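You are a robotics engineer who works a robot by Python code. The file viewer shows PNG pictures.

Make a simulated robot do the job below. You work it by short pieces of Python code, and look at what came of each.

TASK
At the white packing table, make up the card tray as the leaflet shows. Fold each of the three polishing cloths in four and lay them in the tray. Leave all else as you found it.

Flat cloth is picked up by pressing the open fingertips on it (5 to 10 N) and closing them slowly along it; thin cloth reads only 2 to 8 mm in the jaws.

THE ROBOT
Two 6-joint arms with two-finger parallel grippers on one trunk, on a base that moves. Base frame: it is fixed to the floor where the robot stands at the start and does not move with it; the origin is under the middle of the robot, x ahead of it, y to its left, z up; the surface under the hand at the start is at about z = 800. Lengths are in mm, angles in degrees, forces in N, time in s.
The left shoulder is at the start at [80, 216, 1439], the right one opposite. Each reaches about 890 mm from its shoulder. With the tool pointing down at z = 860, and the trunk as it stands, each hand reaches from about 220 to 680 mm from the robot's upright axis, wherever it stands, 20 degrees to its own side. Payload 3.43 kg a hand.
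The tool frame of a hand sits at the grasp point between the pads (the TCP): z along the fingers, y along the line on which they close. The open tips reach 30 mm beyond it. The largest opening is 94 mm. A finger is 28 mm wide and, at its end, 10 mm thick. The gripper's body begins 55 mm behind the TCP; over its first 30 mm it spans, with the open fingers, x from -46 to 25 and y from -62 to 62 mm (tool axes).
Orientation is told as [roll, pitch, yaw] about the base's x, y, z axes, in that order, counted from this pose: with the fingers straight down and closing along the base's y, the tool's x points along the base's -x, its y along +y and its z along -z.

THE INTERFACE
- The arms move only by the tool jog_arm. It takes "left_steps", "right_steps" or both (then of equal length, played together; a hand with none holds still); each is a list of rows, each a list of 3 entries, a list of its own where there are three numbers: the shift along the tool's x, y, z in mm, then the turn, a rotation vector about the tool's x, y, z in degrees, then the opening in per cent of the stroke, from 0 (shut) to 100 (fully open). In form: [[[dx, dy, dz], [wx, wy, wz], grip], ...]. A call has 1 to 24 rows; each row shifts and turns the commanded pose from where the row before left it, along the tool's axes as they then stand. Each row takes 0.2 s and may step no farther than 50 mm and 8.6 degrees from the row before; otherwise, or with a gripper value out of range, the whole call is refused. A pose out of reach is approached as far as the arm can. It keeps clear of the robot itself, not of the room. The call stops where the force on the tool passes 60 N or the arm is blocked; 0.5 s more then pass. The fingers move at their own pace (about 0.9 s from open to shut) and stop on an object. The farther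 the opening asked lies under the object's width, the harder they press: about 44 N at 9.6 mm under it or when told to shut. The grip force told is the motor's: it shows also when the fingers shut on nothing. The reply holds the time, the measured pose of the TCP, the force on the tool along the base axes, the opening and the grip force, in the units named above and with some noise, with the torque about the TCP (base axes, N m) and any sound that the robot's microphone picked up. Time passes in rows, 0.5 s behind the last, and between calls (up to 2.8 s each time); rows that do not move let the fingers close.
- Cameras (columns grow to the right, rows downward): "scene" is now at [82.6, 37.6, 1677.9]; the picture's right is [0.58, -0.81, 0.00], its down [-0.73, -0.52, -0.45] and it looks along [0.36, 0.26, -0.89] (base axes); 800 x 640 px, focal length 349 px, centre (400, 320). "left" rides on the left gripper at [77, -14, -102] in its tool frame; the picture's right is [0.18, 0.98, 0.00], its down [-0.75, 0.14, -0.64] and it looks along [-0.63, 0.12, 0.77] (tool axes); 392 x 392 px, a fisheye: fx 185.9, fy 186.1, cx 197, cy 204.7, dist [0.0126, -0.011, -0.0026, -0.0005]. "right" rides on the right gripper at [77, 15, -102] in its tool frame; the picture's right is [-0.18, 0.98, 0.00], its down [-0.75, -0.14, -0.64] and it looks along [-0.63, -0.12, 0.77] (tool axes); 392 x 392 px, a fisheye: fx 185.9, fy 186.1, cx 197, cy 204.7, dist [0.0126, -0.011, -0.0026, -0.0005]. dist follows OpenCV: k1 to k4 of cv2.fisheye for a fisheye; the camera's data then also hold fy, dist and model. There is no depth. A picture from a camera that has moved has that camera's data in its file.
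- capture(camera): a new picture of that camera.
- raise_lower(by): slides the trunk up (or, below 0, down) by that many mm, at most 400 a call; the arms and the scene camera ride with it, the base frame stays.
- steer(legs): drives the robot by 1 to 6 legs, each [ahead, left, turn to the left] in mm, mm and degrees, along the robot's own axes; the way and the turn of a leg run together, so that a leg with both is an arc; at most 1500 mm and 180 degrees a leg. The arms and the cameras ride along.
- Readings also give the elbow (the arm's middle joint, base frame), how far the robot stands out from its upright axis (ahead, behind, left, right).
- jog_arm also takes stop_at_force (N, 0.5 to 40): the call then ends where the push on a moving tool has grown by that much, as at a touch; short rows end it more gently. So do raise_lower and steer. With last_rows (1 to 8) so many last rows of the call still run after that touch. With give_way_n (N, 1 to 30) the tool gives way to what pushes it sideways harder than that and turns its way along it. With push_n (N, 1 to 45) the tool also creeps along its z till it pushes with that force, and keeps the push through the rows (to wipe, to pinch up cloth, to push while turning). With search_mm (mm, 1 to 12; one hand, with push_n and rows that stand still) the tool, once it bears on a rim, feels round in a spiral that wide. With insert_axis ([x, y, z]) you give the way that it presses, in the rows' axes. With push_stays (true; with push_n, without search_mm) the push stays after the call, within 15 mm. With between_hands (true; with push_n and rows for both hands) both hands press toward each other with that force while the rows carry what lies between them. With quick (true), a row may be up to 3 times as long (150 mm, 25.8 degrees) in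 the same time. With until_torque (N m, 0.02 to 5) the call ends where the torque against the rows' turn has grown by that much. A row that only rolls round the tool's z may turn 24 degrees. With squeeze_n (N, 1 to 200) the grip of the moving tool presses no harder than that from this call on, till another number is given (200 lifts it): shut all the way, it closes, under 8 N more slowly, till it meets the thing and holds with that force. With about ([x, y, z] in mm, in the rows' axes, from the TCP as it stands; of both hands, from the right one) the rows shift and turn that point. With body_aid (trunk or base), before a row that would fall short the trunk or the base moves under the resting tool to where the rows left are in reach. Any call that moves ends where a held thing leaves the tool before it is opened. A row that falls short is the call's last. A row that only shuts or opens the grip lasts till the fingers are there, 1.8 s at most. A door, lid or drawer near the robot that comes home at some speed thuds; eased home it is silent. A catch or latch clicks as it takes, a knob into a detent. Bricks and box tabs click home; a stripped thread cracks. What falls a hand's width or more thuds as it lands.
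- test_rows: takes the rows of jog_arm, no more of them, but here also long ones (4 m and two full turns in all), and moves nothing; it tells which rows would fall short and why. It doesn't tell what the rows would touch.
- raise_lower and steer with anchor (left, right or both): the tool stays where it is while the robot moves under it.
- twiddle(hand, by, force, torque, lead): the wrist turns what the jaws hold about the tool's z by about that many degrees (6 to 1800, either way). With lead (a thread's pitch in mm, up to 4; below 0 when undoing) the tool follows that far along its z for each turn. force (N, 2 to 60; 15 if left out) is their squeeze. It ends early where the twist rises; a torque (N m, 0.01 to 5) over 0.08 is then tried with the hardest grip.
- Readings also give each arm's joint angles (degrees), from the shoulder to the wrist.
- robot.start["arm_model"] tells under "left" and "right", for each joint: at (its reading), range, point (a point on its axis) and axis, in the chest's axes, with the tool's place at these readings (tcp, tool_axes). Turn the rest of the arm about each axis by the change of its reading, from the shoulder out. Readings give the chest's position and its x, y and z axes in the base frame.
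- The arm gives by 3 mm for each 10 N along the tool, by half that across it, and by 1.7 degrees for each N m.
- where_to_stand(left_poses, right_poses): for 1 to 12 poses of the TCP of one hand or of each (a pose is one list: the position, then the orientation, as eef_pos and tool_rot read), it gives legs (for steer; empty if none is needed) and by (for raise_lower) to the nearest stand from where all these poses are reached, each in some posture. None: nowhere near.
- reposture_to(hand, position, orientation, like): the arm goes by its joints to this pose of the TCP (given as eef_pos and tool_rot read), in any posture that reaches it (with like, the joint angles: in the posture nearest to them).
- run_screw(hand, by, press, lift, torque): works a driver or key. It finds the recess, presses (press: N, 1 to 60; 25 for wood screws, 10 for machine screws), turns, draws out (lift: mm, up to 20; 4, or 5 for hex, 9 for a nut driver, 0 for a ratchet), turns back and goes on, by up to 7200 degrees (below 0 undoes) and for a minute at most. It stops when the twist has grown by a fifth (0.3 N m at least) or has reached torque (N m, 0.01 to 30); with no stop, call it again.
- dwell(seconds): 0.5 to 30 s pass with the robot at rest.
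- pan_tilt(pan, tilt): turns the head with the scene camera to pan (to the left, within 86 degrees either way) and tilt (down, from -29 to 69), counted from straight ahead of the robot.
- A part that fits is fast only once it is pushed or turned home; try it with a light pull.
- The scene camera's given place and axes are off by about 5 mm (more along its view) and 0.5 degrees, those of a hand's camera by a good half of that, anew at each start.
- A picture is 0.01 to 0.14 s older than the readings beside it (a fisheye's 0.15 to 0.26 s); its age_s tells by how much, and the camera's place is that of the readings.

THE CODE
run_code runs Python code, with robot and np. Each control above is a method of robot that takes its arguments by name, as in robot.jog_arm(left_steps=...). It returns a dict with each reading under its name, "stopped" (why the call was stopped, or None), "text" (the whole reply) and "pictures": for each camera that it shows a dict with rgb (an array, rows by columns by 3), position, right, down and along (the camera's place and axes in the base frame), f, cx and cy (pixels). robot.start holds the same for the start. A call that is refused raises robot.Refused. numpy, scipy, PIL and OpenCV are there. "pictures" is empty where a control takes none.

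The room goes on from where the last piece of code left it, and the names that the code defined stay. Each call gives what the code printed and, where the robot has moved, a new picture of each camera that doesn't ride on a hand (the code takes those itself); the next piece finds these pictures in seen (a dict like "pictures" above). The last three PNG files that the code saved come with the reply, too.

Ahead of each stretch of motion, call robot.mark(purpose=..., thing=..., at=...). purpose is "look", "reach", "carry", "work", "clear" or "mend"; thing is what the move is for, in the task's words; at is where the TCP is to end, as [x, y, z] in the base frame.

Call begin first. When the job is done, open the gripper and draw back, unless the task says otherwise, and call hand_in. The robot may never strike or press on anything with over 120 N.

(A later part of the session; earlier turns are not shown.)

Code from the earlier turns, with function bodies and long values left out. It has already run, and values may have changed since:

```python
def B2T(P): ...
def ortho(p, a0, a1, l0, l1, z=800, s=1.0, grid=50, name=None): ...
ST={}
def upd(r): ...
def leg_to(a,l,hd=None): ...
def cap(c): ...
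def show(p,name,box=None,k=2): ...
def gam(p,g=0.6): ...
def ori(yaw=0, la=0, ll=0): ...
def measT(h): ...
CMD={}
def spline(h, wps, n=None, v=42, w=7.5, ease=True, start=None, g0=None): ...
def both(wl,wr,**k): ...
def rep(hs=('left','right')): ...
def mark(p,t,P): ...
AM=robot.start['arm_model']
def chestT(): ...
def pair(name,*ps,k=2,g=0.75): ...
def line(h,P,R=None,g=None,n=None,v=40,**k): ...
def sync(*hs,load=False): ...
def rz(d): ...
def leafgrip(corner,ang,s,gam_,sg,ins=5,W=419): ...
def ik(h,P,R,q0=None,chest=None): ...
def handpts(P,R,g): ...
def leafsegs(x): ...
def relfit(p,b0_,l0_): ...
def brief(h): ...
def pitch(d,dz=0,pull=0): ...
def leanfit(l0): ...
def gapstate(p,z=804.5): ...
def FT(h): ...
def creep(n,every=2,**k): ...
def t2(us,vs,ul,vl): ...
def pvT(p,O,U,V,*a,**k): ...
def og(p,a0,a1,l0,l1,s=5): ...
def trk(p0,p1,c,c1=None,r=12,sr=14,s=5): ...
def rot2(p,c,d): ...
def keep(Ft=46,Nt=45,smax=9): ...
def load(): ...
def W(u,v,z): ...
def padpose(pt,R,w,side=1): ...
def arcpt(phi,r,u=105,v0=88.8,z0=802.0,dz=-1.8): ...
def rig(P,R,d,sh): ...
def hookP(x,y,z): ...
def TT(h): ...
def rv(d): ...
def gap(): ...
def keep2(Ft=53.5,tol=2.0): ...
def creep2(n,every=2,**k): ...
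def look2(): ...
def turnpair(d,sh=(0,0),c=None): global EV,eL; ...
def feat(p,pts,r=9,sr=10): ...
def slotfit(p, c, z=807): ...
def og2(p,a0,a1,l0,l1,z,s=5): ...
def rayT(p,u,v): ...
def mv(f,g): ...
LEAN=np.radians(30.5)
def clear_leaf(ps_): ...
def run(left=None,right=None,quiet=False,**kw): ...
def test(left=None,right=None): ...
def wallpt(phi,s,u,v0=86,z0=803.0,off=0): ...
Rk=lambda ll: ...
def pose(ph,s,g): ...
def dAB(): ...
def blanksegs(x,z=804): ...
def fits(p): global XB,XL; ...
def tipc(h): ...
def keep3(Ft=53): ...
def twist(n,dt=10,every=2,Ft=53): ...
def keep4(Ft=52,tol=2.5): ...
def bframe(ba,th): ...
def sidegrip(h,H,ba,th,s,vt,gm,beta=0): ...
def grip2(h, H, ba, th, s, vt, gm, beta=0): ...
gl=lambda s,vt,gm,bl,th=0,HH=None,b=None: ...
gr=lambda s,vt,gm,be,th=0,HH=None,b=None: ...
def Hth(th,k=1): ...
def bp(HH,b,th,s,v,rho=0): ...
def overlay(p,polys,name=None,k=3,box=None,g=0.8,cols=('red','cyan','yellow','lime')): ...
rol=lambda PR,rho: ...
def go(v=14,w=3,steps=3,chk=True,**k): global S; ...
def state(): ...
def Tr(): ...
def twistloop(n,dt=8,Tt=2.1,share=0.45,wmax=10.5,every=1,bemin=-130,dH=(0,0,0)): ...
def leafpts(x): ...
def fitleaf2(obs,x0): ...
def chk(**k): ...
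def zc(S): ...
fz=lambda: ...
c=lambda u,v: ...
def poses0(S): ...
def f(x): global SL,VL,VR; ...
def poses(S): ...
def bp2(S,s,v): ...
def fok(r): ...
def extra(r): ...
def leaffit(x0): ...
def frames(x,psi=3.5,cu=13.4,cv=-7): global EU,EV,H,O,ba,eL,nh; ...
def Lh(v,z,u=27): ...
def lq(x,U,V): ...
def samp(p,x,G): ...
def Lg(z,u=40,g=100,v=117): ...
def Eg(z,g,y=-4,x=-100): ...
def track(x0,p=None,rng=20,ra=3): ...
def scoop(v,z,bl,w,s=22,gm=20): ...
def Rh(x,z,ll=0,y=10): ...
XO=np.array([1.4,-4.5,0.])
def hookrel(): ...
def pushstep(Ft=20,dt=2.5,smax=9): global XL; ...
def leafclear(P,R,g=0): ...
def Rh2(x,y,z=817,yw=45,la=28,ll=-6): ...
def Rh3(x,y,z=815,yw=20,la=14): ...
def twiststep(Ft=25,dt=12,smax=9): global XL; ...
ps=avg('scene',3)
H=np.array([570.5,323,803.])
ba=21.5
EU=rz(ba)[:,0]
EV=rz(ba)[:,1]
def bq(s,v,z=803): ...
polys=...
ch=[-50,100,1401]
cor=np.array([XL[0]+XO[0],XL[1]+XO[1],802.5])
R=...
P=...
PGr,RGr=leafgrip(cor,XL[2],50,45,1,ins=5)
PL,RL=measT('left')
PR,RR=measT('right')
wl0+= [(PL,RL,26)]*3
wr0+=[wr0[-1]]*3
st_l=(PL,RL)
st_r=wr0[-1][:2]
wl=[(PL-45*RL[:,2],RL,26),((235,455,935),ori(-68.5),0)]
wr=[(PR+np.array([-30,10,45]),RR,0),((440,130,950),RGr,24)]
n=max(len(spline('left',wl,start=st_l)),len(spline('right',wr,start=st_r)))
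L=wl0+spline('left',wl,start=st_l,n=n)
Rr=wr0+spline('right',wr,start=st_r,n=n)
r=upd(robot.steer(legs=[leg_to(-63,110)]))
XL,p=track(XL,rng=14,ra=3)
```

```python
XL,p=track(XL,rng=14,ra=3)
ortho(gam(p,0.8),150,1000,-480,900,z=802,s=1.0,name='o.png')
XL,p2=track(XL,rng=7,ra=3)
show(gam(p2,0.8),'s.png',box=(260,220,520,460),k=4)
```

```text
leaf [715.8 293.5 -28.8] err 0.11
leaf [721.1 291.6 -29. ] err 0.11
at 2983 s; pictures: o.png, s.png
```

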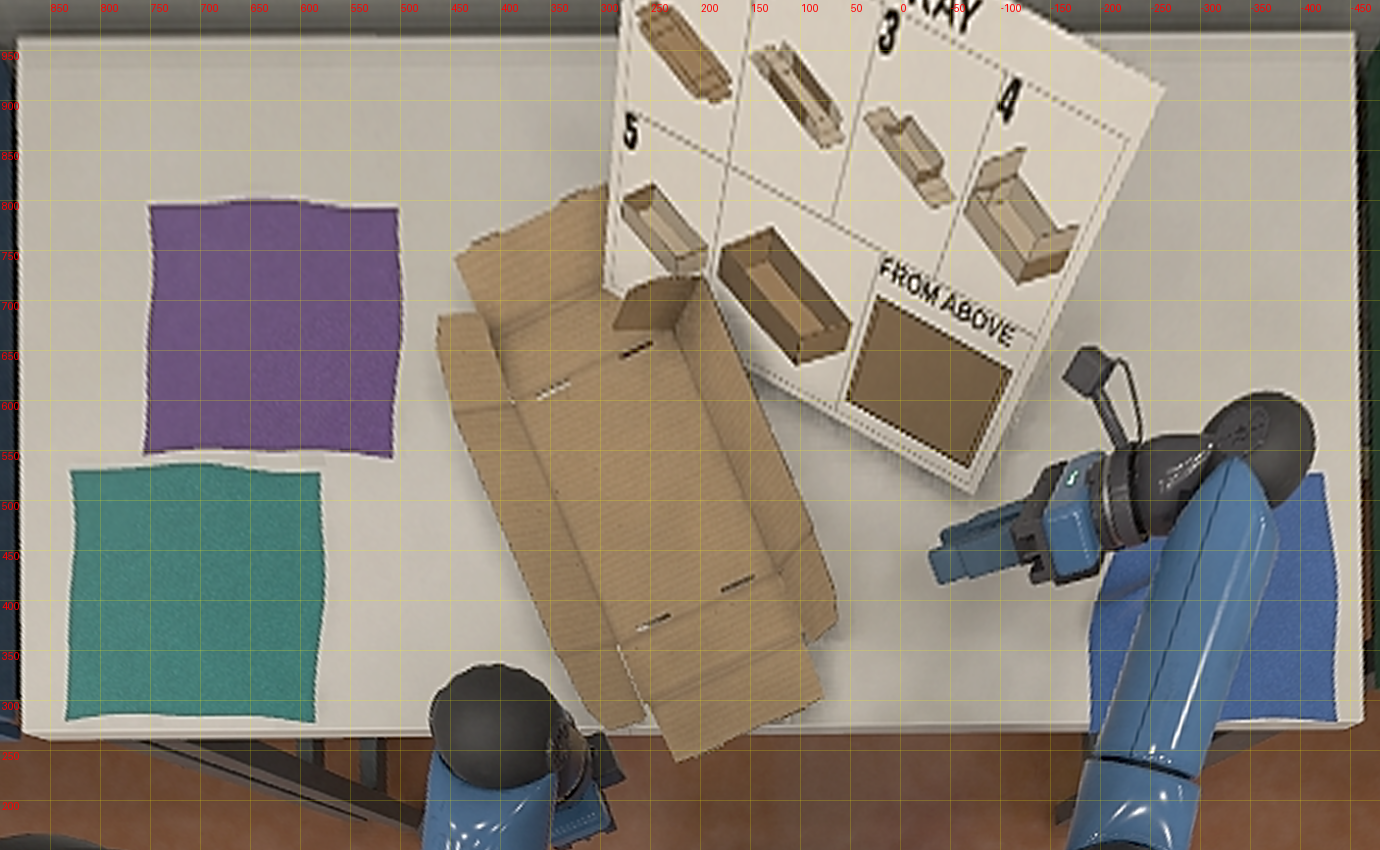

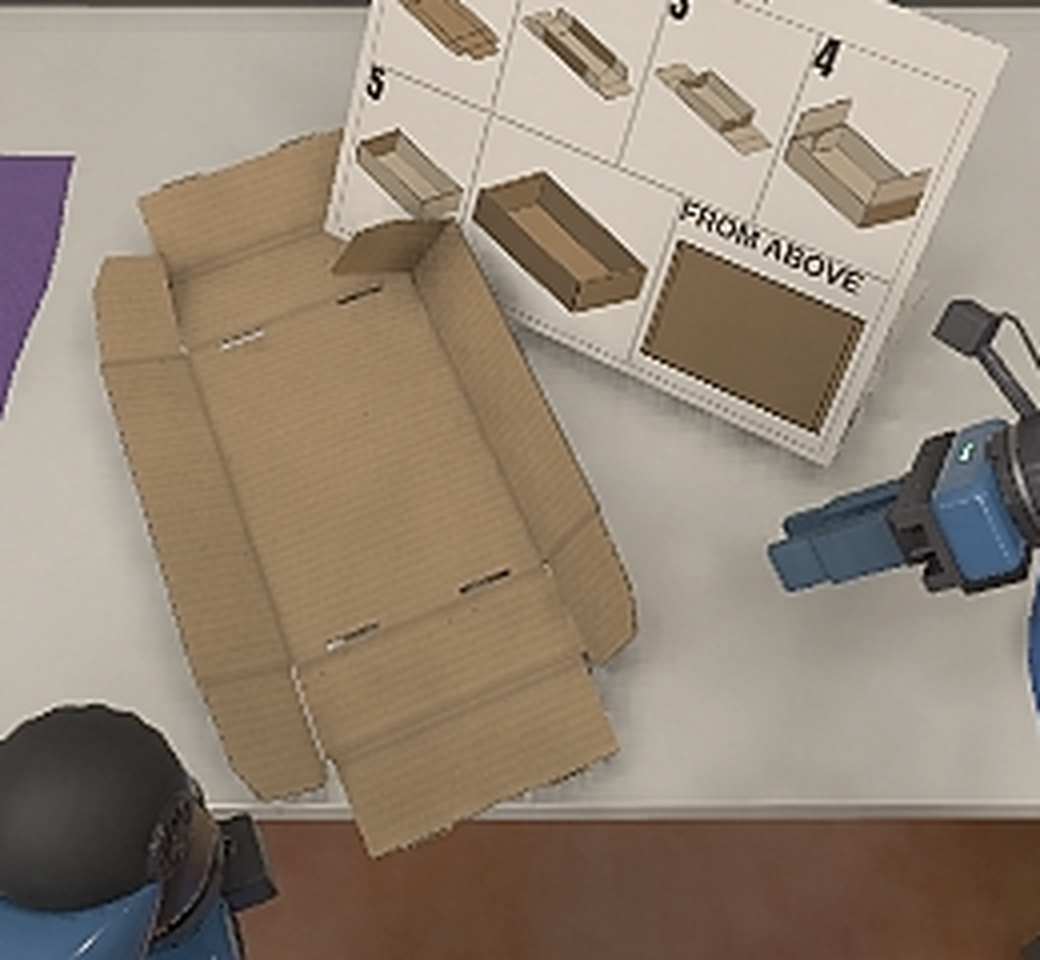

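```python
def capT(c='scene'):
    r=robot.capture(camera=c); upd(r); return r['pictures'][c],r['time_s']
VL=np.array([7.7,-2.8,-0.2]); X0=XL.copy(); t0=2983.0
mark('mend','catch the creeping leaflet',(610,-108,846))
r=upd(robot.steer(legs=[leg_to(70,70)])); print(r['stopped'],extra(r)); sync()
p,t1=capT(); XL,_=track(X0+VL*(t1-t0),p,rng=14,ra=3); V=(XL-X0)/(t1-t0); print(t1,V)
def plan(dt):
    X=XL+V*dt; cor=np.array([X[0]+XO[0],X[1]+XO[1],802.5]); P,R=leafgrip(cor,X[2],53,45,1,ins=8)
    return P,R,spline('right',[(P-75*R[:,2]-12*rz(X[2])[:,1],R,36),(P-35*R[:,2],R,36),(P,R,36)],v=36)
P,R,ws=plan(3); P,R,ws=plan(0.2*len(ws)+1.0); print(len(ws),P.round(),ik('right',P,R))
assert ik('right',P,R)[1]==0
Pn=P+np.r_[V[:2],0]*0.5
r=run(right=ws+[(P+(Pn-P)*k/3,R,0) for k in(1,2,3)]+[(Pn,R,0)]*2)
XL,p=track(XL+V*3.5,rng=14,ra=3); rep(['right'])
pair('h.png',cap('left'),cap('right'))
```

```text
None []
Traceback (most recent call last):
  File "code179", line 7, in <module>
    p,t1=capT(); XL,_=track(X0+VL*(t1-t0),p,rng=14,ra=3); V=(XL-X0)/(t1-t0); print(t1,V)
         ~~~~^^
  File "code179", line 3, in capT
    r=robot.capture(camera=c); upd(r); return r['pictures'][c],r['time_s']
                                                               ~^^^^^^^^^^
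KeyError: 'time_s'
at 2987 s; pictures: scene
```

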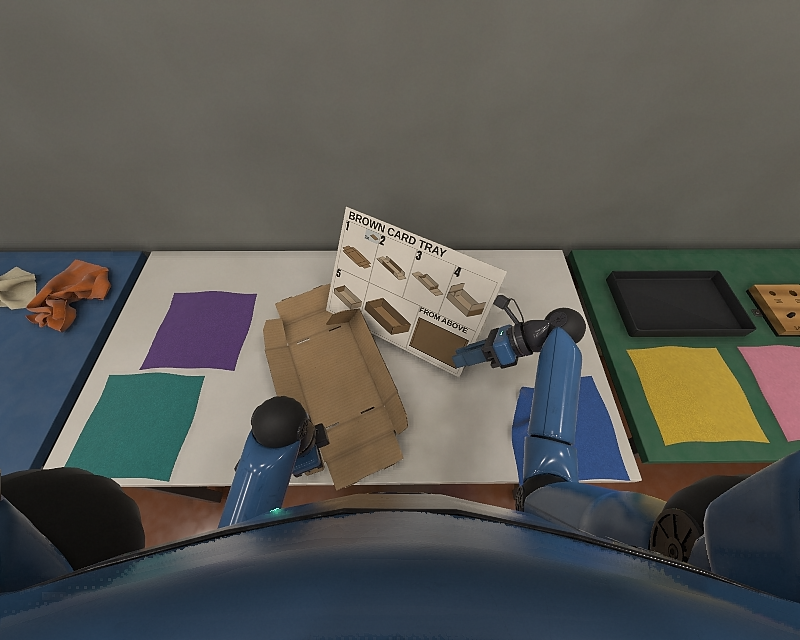

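```python
Xa,_=track(X0+VL*6,rng=20,ra=3); XL,_=track(Xa,rng=7,ra=1.5)
d=XL-Xa; V=VL.copy()
if np.linalg.norm(d[:2])<2: V=V*0
else: V[:2]=d[:2]/np.linalg.norm(d[:2])*8
print(V)
def plan(dt):
    X=XL+V*dt; cor=np.array([X[0]+XO[0],X[1]+XO[1],802.5]); P,R=leafgrip(cor,X[2],53,45,1,ins=8)
    return P,R,spline('right',[(P-75*R[:,2]-12*rz(X[2])[:,1],R,36),(P-35*R[:,2],R,36),(P,R,36)],v=36)
P,R,ws=plan(3); P,R,ws=plan(0.2*len(ws)+1.0); q,v=ik('right',P,R); print(len(ws),P.round(),q.round(),v)
assert v==0
Pn=P+np.r_[V[:2],0]*0.5
r=run(right=ws+[(P+(Pn-P)*k/3,R,0) for k in(1,2,3)]+[(Pn,R,0)]*2)
XL,p=track(XL+V*3.5,rng=14,ra=3)
pair('h.png',cap('left'),cap('right'))
```

```text
leaf [752.5 281.8 -29.5] err 0.19
leaf [754.8 280.8 -29.5] err 0.2
[ 7.39514244 -3.0515354  -0.2       ]
7 [ 593. -101.  848.] [ 15.  17.   0.  62.  51. -93. 114.] 0.0
right P [ 595.6 -101.8  849.2] cmd-meas [ 1.4 -0.8 -1. ] z [ 0.05  0.79 -0.61] F [ 0.6 -1.1 -0.5] w 0.0 gf 33.3 J [15.5, 18.0, 0.0, 61.4, 51.1, -93.1, 113.6]
leaf [795.5 309.5 -32.1] err 0.17
at 2996 s; pictures: scene, h.png
```

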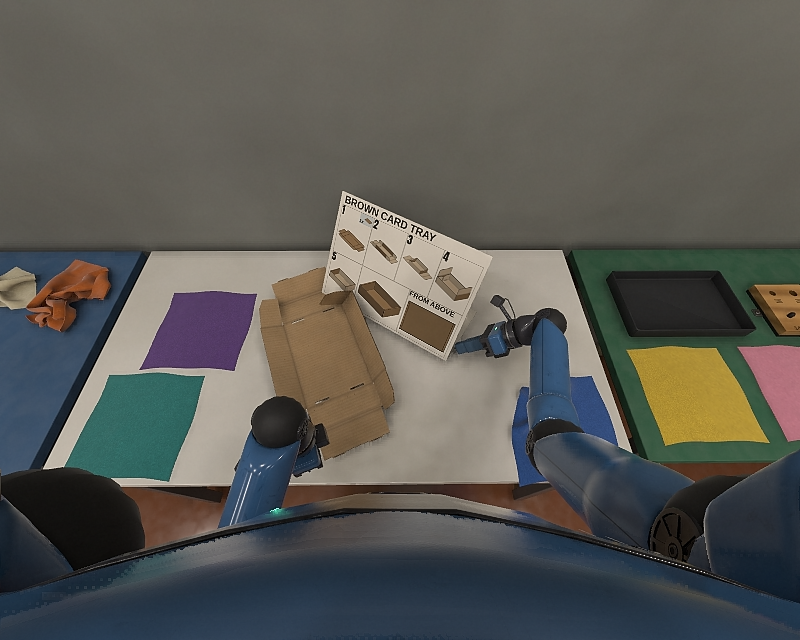

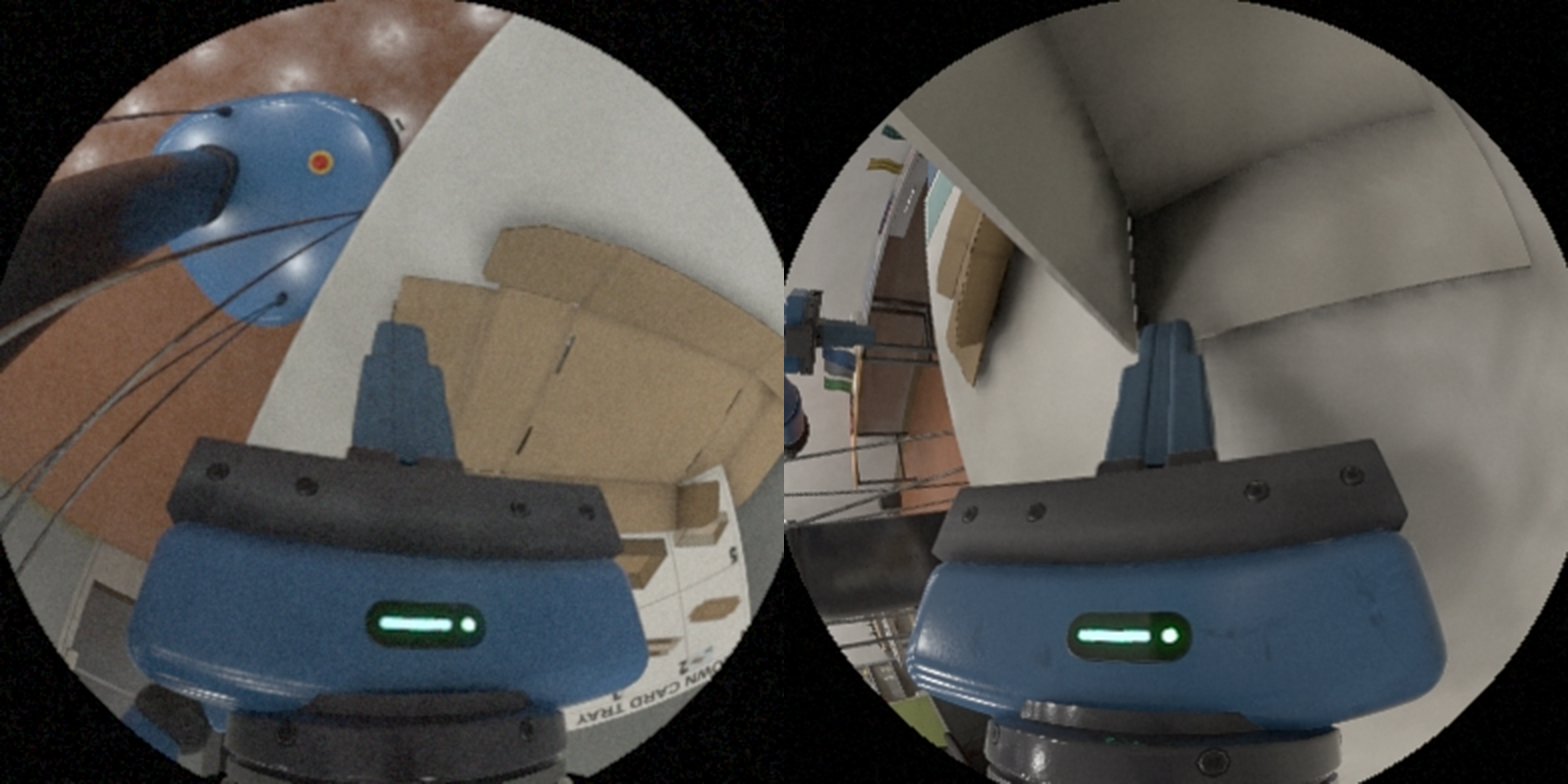

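```python
XO=np.array([-11,6,0.])
Xa,_=track(XL+[12,-5,0],rng=14,ra=3); XL,_=track(Xa,rng=0,ra=0)
def rc(X): return X[:2]-419*rz(X[2])[:2,1]
d=(XL-Xa)/0.6; V=np.r_[np.clip(d[:2],-9,9),0]; print(V)
P0,R0_=CMD['right']
def plan(dt):
    X=XL+V*dt; cor=np.array([X[0]+XO[0],X[1]+XO[1],802.5]); P,R=leafgrip(cor,X[2],58,45,1,ins=8)
    a=spline('right',[(P-62*R[:,2]-6*rz(X[2])[:,1],R,55)],n=4)
    return P,R,a+spline('right',[(P,R,55)],n=4,start=a[-1][:2],g0=55)
P,R,ws=plan(2.2); q,v=ik('right',P,R); print(len(ws),P.round(),q.round(),v)
assert v==0
Pn=P+np.r_[V[:2],0]*0.5
r=run(right=ws+[(P+(Pn-P)*k/3,R,0) for k in(1,2,3)]+[(Pn,R,0)]*3)
XL,p=track(XL+V*3,rng=14,ra=3)
pl=cap('left'); pr=cap('right'); pair('h.png',pl,pr)
```

```text
leaf [815.1 302.9 -32.1] err 0.16
leaf [816.6 302.  -32.1] err 0.16
[ 2.57525342 -1.44447666  0.        ]
8 [618. -59. 852.] [ 10.  19.   0.  60.  52. -87. 119.] 0.0
right P [618.1 -59.5 853.2] cmd-meas [ 0.9 -0.2 -0.7] z [ 0.07  0.79 -0.61] F [-0.6 -2.  -0.7] w 6.6 gf 43.2 J [9.7, 19.4, 0.0, 60.1, 52.3, -87.5, 118.6]
leaf [838.5 302.1 -33.9] err 0.18
at 3006 s; pictures: scene, h.png
```

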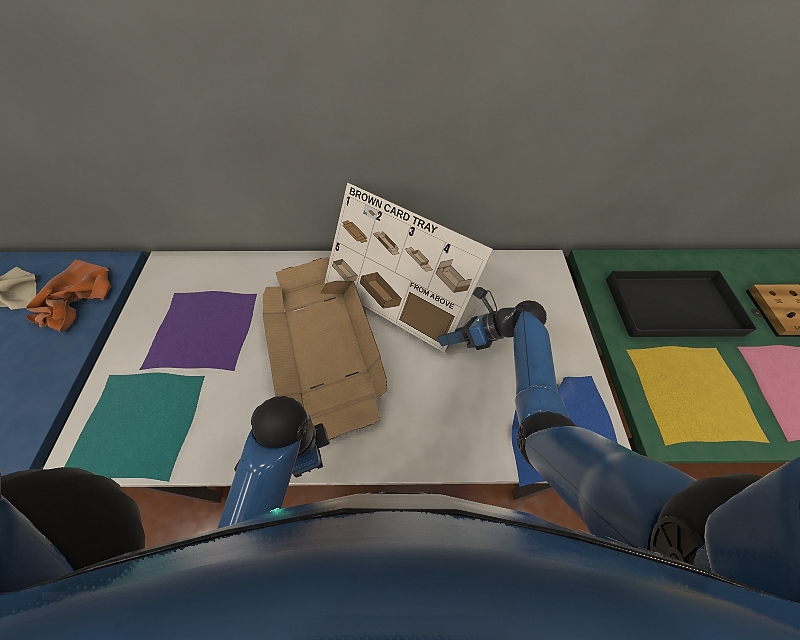

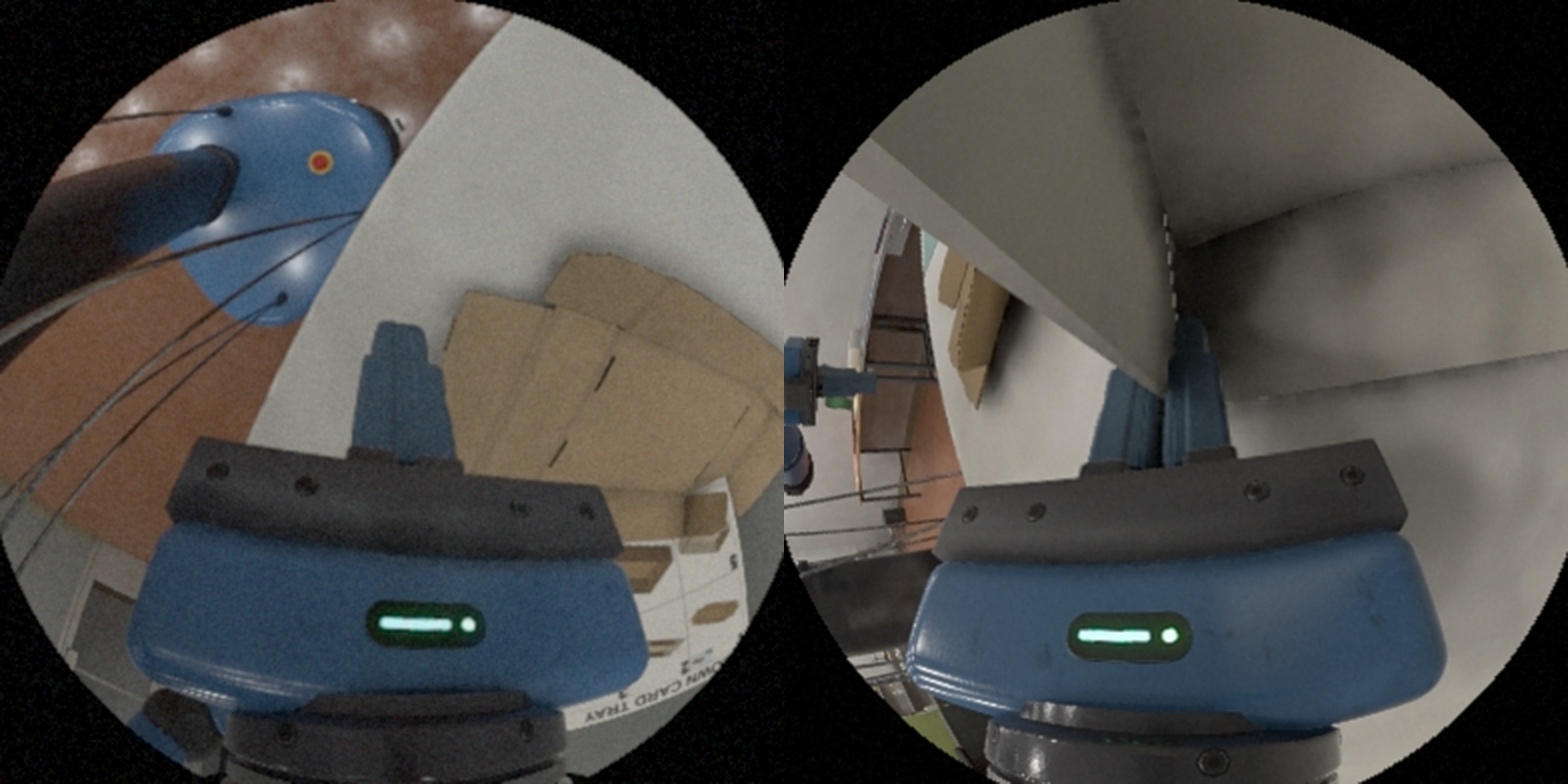

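```python
P0,R0_=CMD['right']
Pt=np.array([608,-98,P0[2]]); Rt=rz(18)@R0_
q,v=ik('right',Pt,Rt); print(q.round(),v); assert v==0
wl,wr=both([((325,300,915),ori(-50),0)],[(Pt,Rt,0)],v=8,w=1.0)
wl,wr=spline('left',[((325,300,915),ori(-50),0)],n=22),spline('right',[(Pt,Rt,0)],n=22)
assert test(wl,wr)
mark('mend','slide the leaflet back toward its place',Pt)
r=run(wl,wr)
XL,p=track([700,312,-16],rng=27,ra=6)
ortho(gam(p,0.8),150,1000,-300,700,z=802,s=1.2,name='o.png')
pl=cap('left'); pr=cap('right'); pair('h.png',pl,pr)
```

```text
[ 13.  30.   0.  42.  46. -98. 100.] 0.0
left P [324.  300.6 915.2] cmd-meas [ 1.  -0.6 -0.2] z [-0. -0. -1.] F [0.9 1.1 0.4] w 0.0 gf 33.4 J [4.0, -28.7, 0.0, 135.1, 0.0, -106.5, -53.9]
right P [607.1 -97.9 853.6] cmd-meas [ 0.9 -0.1 -1.1] z [-0.17  0.77 -0.61] F [ 1.6 -1.5 -0.6] w 6.6 gf 44.4 J [12.9, 29.2, 0.0, 44.7, 46.3, -98.8, 101.1]
leaf [727.1 307.2 -19. ] err 0.16
at 3018 s; pictures: scene, o.png, h.png
```

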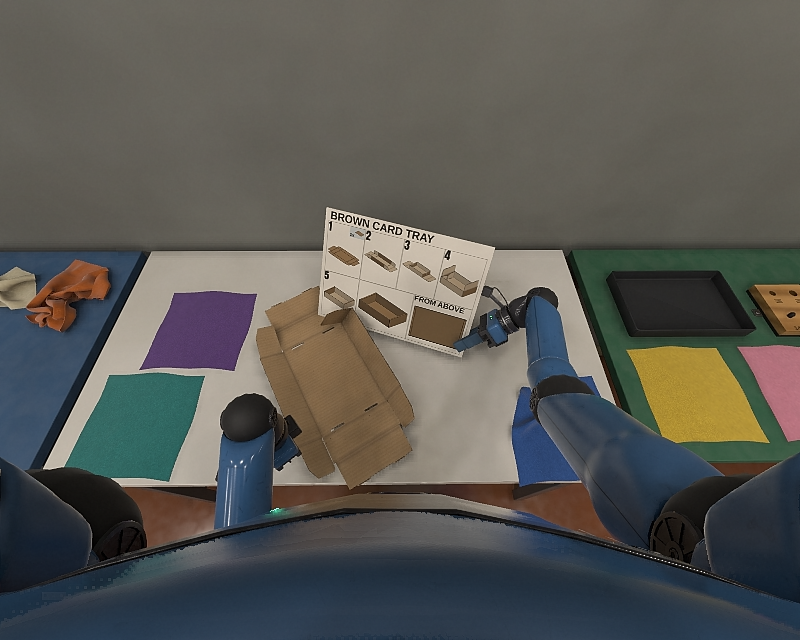

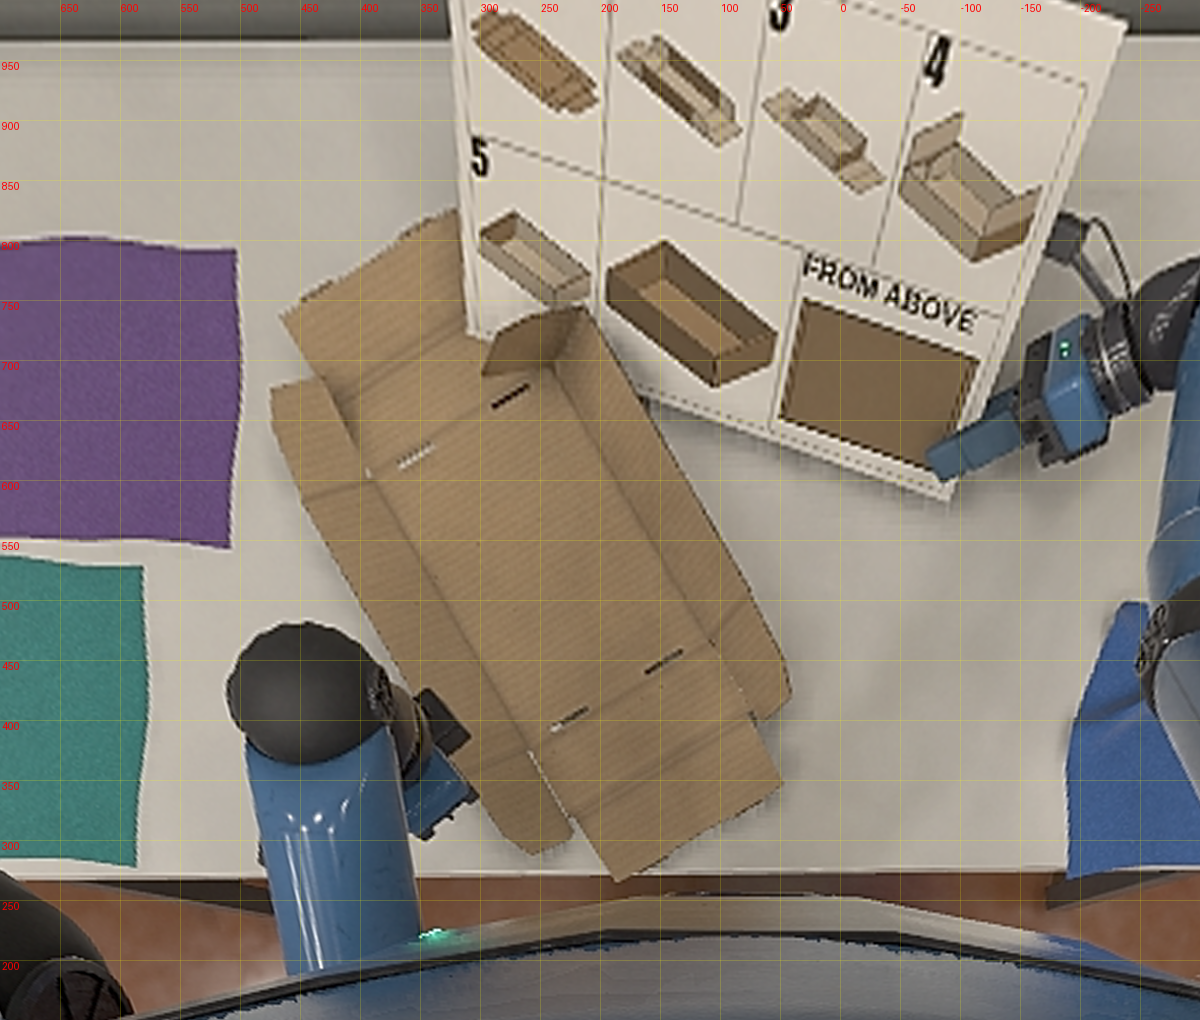

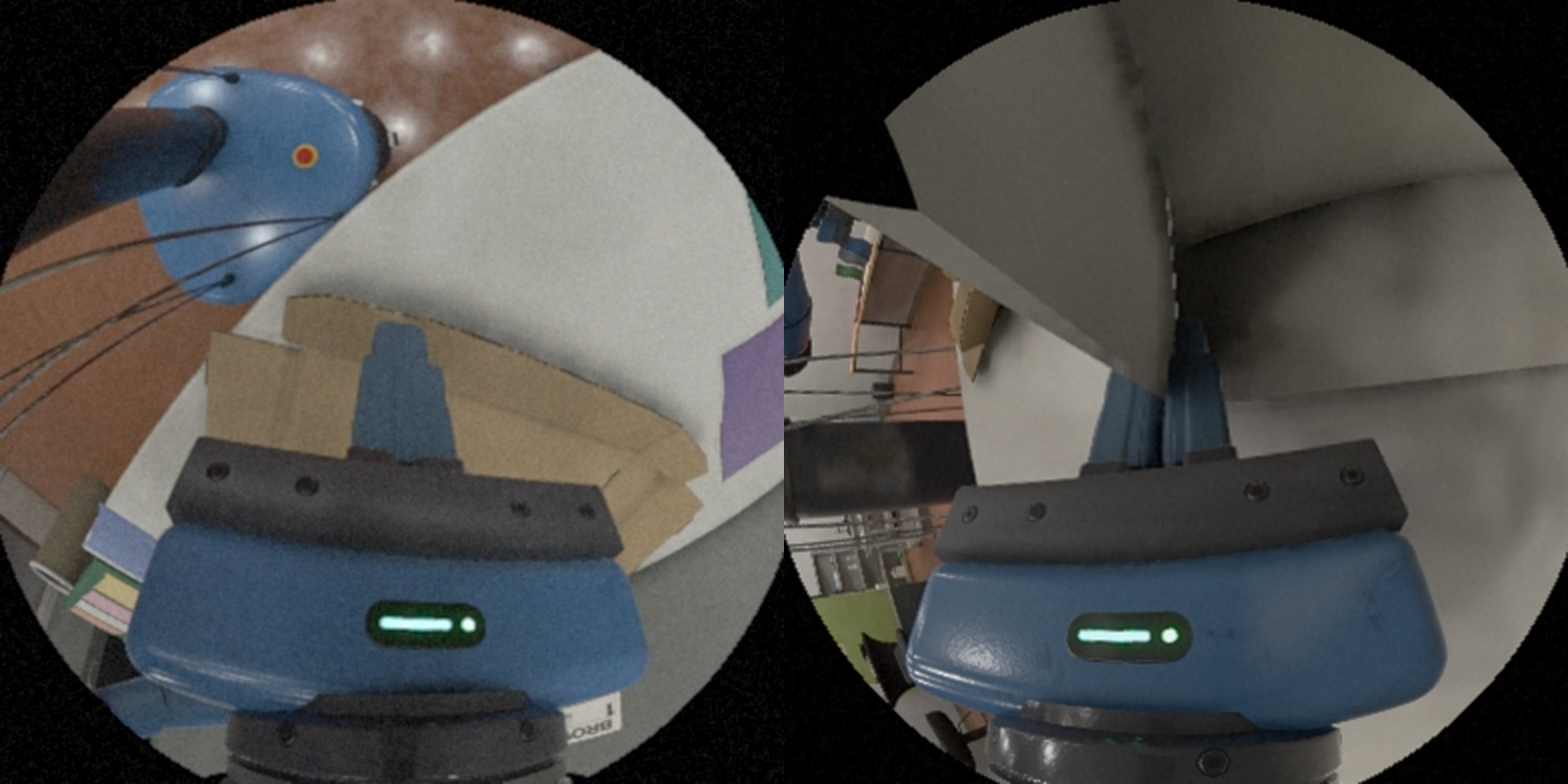

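```python
H=np.array([650,317.6,803.]); ba=31; EU=rz(ba)[:,0]; EV=rz(ba)[:,1]
Rl=ori(ba-90)
ws=spline('left',[(bq(230,186,880),Rl,0),(bq(230,184,835),Rl,0)])
mark('mend','twist the card tray blank out of the leaflet stand',bq(230,100,835))
r=run(ws); assert not r['stopped']
print(brief('right'))
r=run(line('left',bq(230,95,835),Rl,0,n=22,ease=False),stop_at_force=14)
print(brief('left'),brief('right'),ST['right_grip_width'])
XL,p=track(XL,rng=14,ra=3)
ortho(gam(p,0.8),150,1000,-300,700,z=802,s=1.2,name='o.png')
pl=cap('left'); pr=cap('right'); pair('h.png',pl,pr)
```

```text
left P [357.6 356.9 835.5] cmd-meas [ 0.5 -0.  -0.5] z [-0. -0. -1.] F [2.4 1.2 1.4] w 0.0 gf 33.4 J [18.2, -22.0, 0.0, 116.7, -0.1, -94.9, -77.2]
r P[607.  -97.8 853.6] F[ 2.1 -1.4 -0.3] T[-0.03  0.28  0.09]
>> stopped in row 22 (left hand): the force on the tool changed by as much as was asked; the commanded pose now lies on the row's line, as far along as the tool got ["stopped in row 22 (left hand): the force on the tool changed by as much as was asked; the commanded pose now lies on the row's line, as far along as the tool got"]
left P [397.3 290.  835.7] cmd-meas [0. 0. 0.] z [-0.01  0.   -1.  ] F [-0.8  1.8  0.8] w 0.0 gf 33.6 J [0.2, -17.3, 0.0, 113.3, -0.2, -96.4, -59.1]
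l P[397.3 290.  835.7] F[-0.8  1.8  0.8] T[-0.18 -0.03  0.03] r P[ 609.5 -101.2  853.3] F[ 1.7 -3.5 -0.2] T[ 0.13 -0.18 -0.49] 7.0
leaf [751.6 297.9 -22.1] err 0.15
at 3027 s; pictures: scene, o.png, h.png
```

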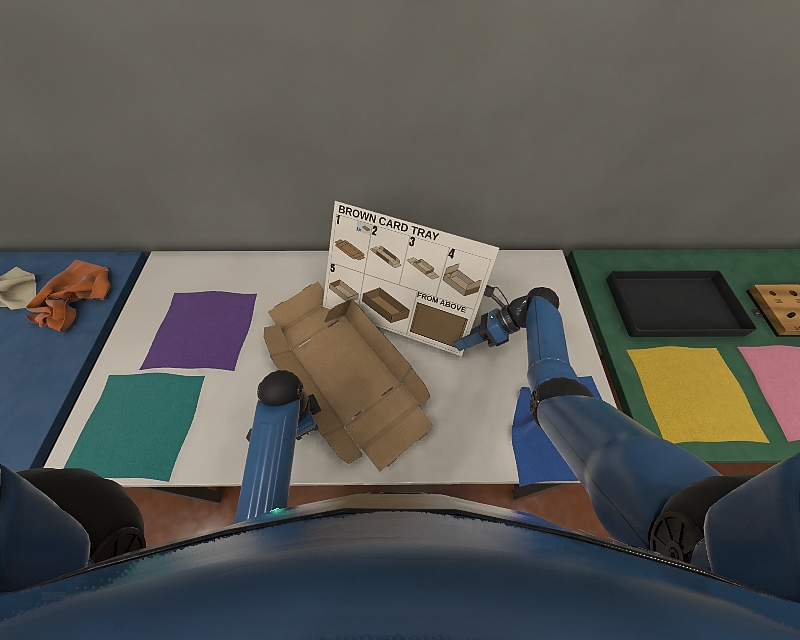

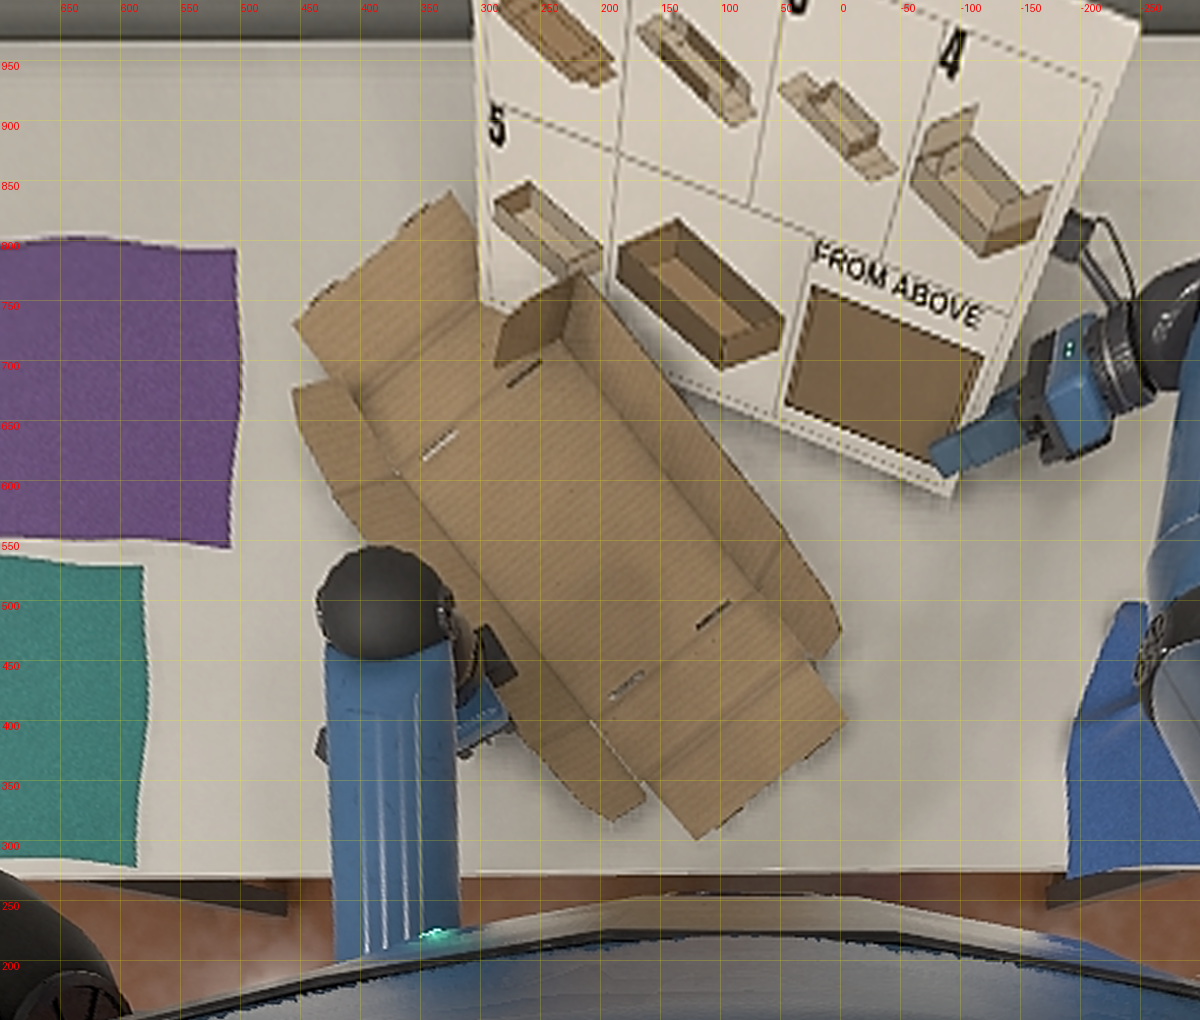

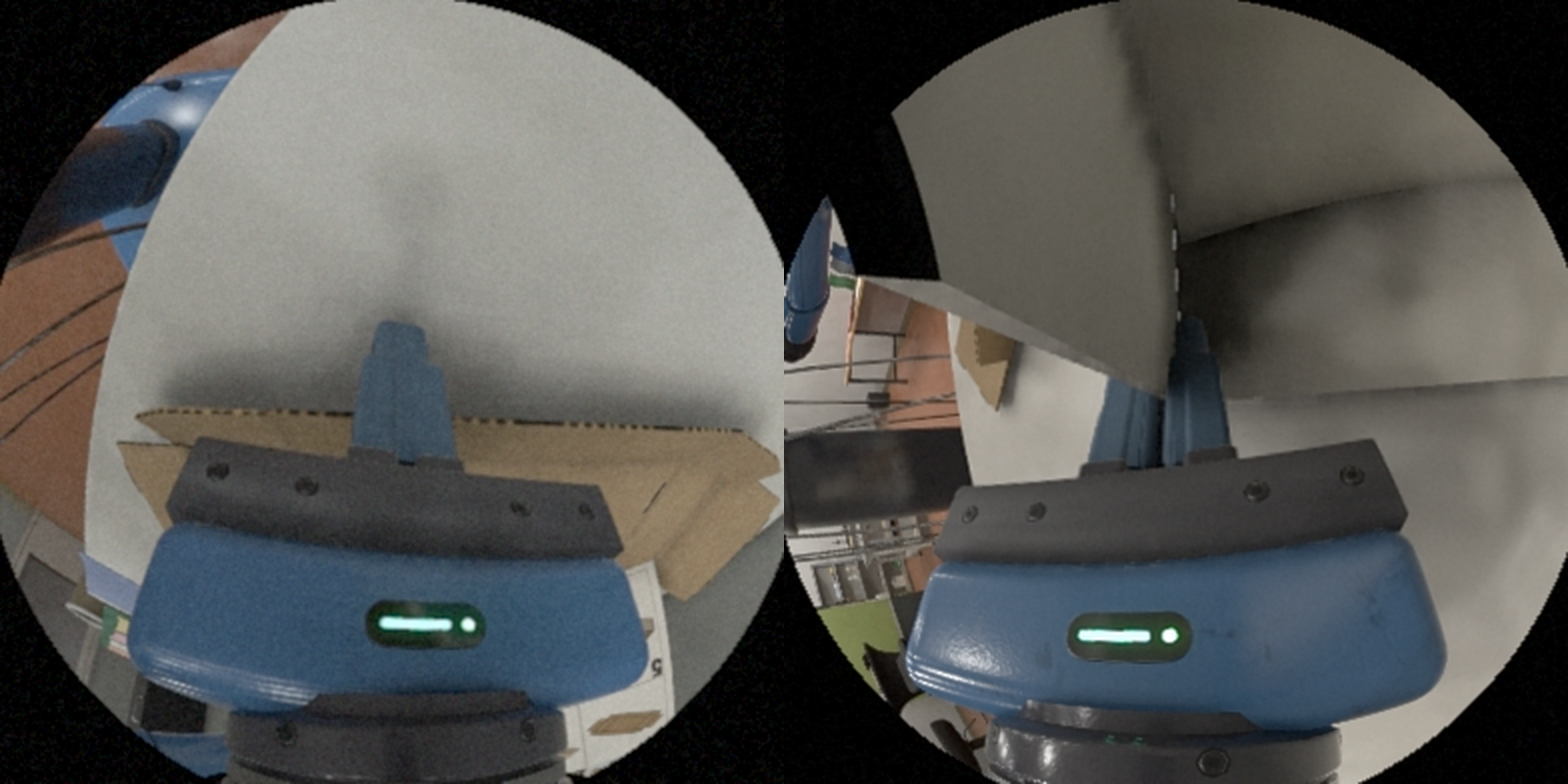

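```python
ws=spline('left',[((395,235,835.5),ori(48-90),0),((400,175,835.5),ori(57-90),0)],n=48,ease=False)
r=run(ws,stop_at_force=20)
print(brief('left'),brief('right'),ST['right_grip_width'])
XL,p=track(XL,rng=20,ra=4.5)
ortho(gam(p,0.8),150,1000,-300,700,z=802,s=1.2,name='o.png')
pl=cap('left'); pr=cap('right'); pair('h.png',pl,pr)
```

```text
>> stopped in row 10 (left hand): the force on the tool changed by as much as was asked; the commanded pose now lies on the row's line, as far along as the tool got ["stopped in row 10 (left hand): the force on the tool changed by as much as was asked; the commanded pose now lies on the row's line, as far along as the tool got"]
left P [390.8 231.6 838.6] cmd-meas [ 0.1 -0.7 -0.6] z [ 0. -0. -1.] F [-1.   4.9  2.1] w 0.0 gf 33.2 J [-13.3, -17.5, 0.0, 114.0, 0.0, -96.3, -27.1]
l P[390.8 231.6 838.6] F[-1.   4.9  2.1] T[-0.26 -0.13 -0.11] r P[ 613.7 -105.5  855.3] F[ 4.3 -3.9 -3.2] T[-0.43  0.29  0.03] 6.6
leaf [743.3 298.6 -20.3] err 0.15
at 3042 s; pictures: scene, o.png, h.png
```

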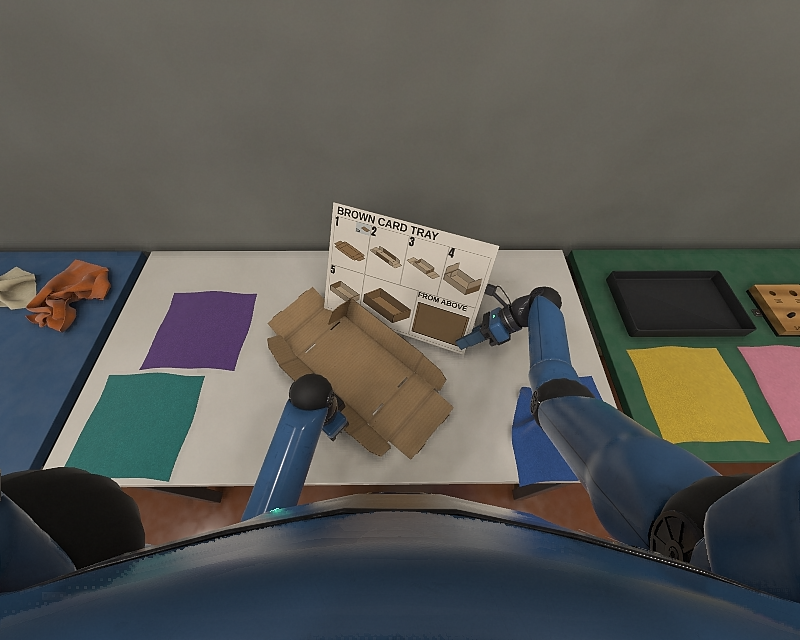

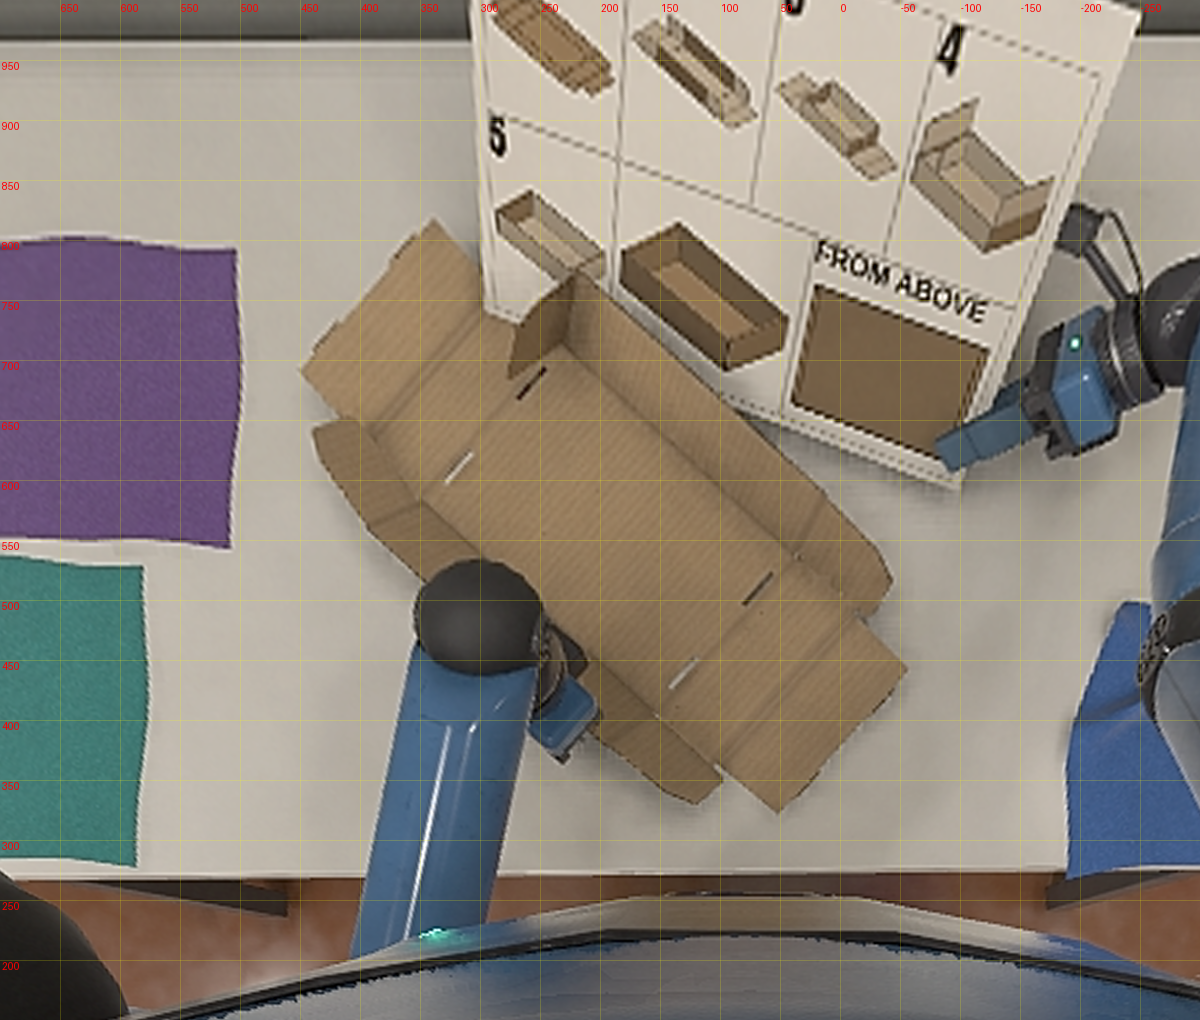

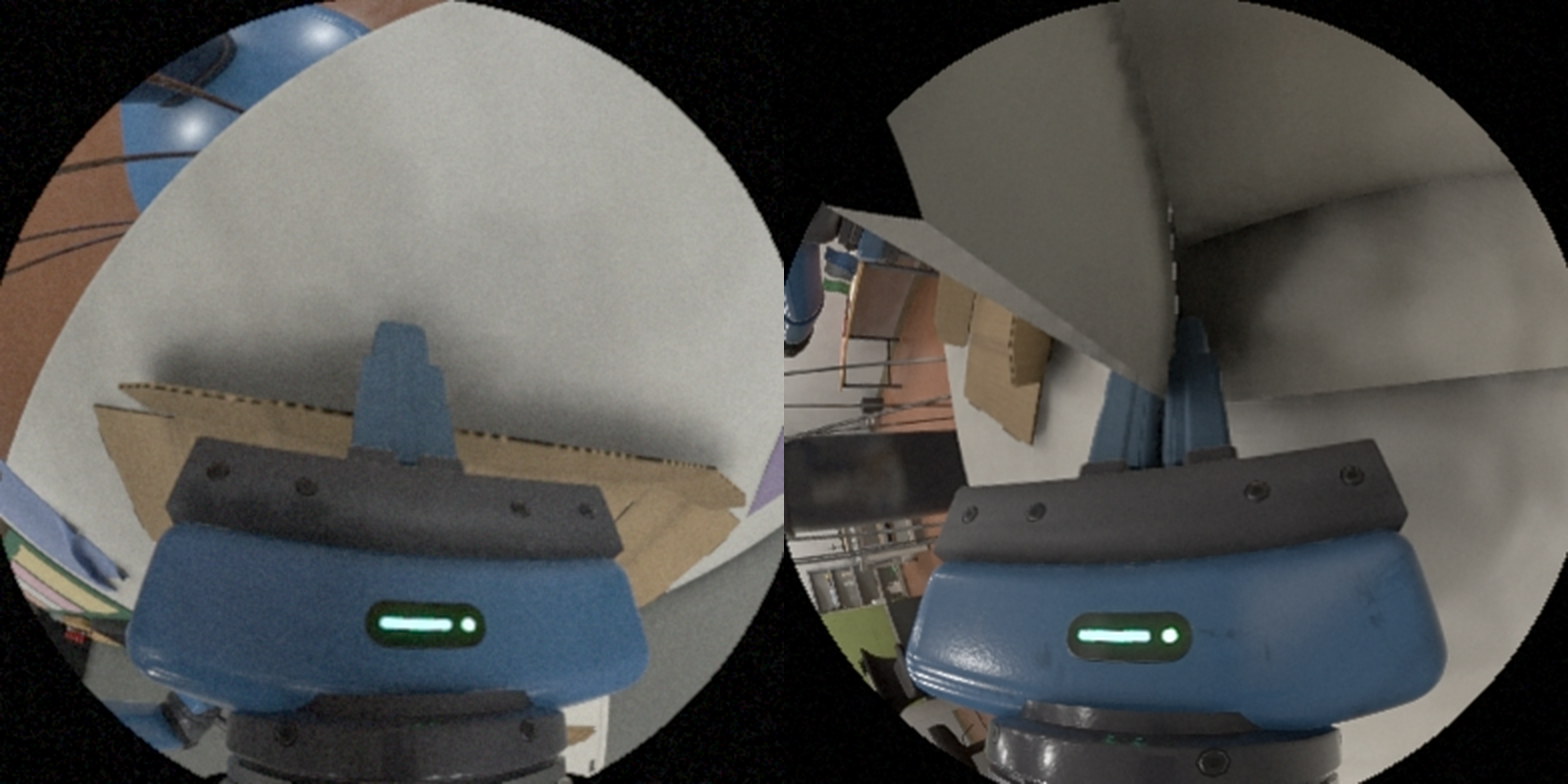

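```python
sync('right'); 
ws=spline('left',[((398,185,835.5),ori(55-90),0),((406,145,835.5),ori(62-90),0)],n=84,ease=False)
for i in range(0,84,14):
    r=run(ws[i:i+14],quiet=True)
    print(ST['time_s'],brief('left'),brief('right'),ST['right_grip_width'])
    k=0
    while np.linalg.norm(FT('left'))>22 and k<3 and not r['stopped']:
        r=upd(robot.dwell(seconds=4)); k+=1; print('  ',brief('left'),brief('right'),ST['right_grip_width'],extra(r))
    if r['stopped'] or np.linalg.norm(FT('left'))>22 or ST['right_grip_width']<1 or abs(TT('right')[2])>1.0: break
XL,p=track(XL,rng=20,ra=4.5)
ortho(gam(p,0.8),150,1000,-300,700,z=802,s=1.2,name='o.png')
pl=cap('left'); pr=cap('right'); pair('h.png',pl,pr)
```

```text
3045.9 l P[393.1 218.7 838.1] F[-2.1  7.4  4.1] T[-0.33  0.03 -0.1 ] r P[ 615.  -106.7  855.7] F[ 4.6 -6.4 -1.8] T[-0.29  0.11 -0.01] 6.6
3049.4 l P[395.4 202.9 835.9] F[-3.8  4.3  3.8] T[-0.   -0.16 -0.04] r P[ 614.8 -106.1  855.5] F[ 4.7 -4.4 -1.4] T[-0.18  0.42 -0.11] 7.0
3052.9 l P[397.8 188.6 835.4] F[-2.2  5.   2.6] T[-0.01 -0.19  0.03] r P[ 614.5 -105.6  855.1] F[ 3.5 -5.2 -2. ] T[-0.02 -0.11 -0.34] 7.0
3056.5 l P[401.1 175.6 835. ] F[-2.5  6.3  3.1] T[-0.38 -0.04 -0.03] r P[ 614.6 -105.7  855.2] F[ 4.7 -6.7 -1.9] T[-0.07 -0.04 -0.32] 7.0
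3060.0 l P[404.3 160.4 834.8] F[0.8 3.1 0.8] T[-0.28  0.31 -0.11] r P[ 613.6 -104.7  854.3] F[ 0.9 -2.3 -3.3] T[-0.2   0.38 -0.19] 7.0
3063.3 l P[407.1 145.4 833.9] F[-0.4  2.5 -0.1] T[-0.19  0.01 -0.07] r P[ 613.5 -104.6  854.3] F[ 0.8 -2.2 -3.2] T[-0.2   0.41 -0.19] 7.0
leaf [750.8 296.4 -21.5] err 0.15
at 3063 s; pictures: scene, o.png, h.png
```

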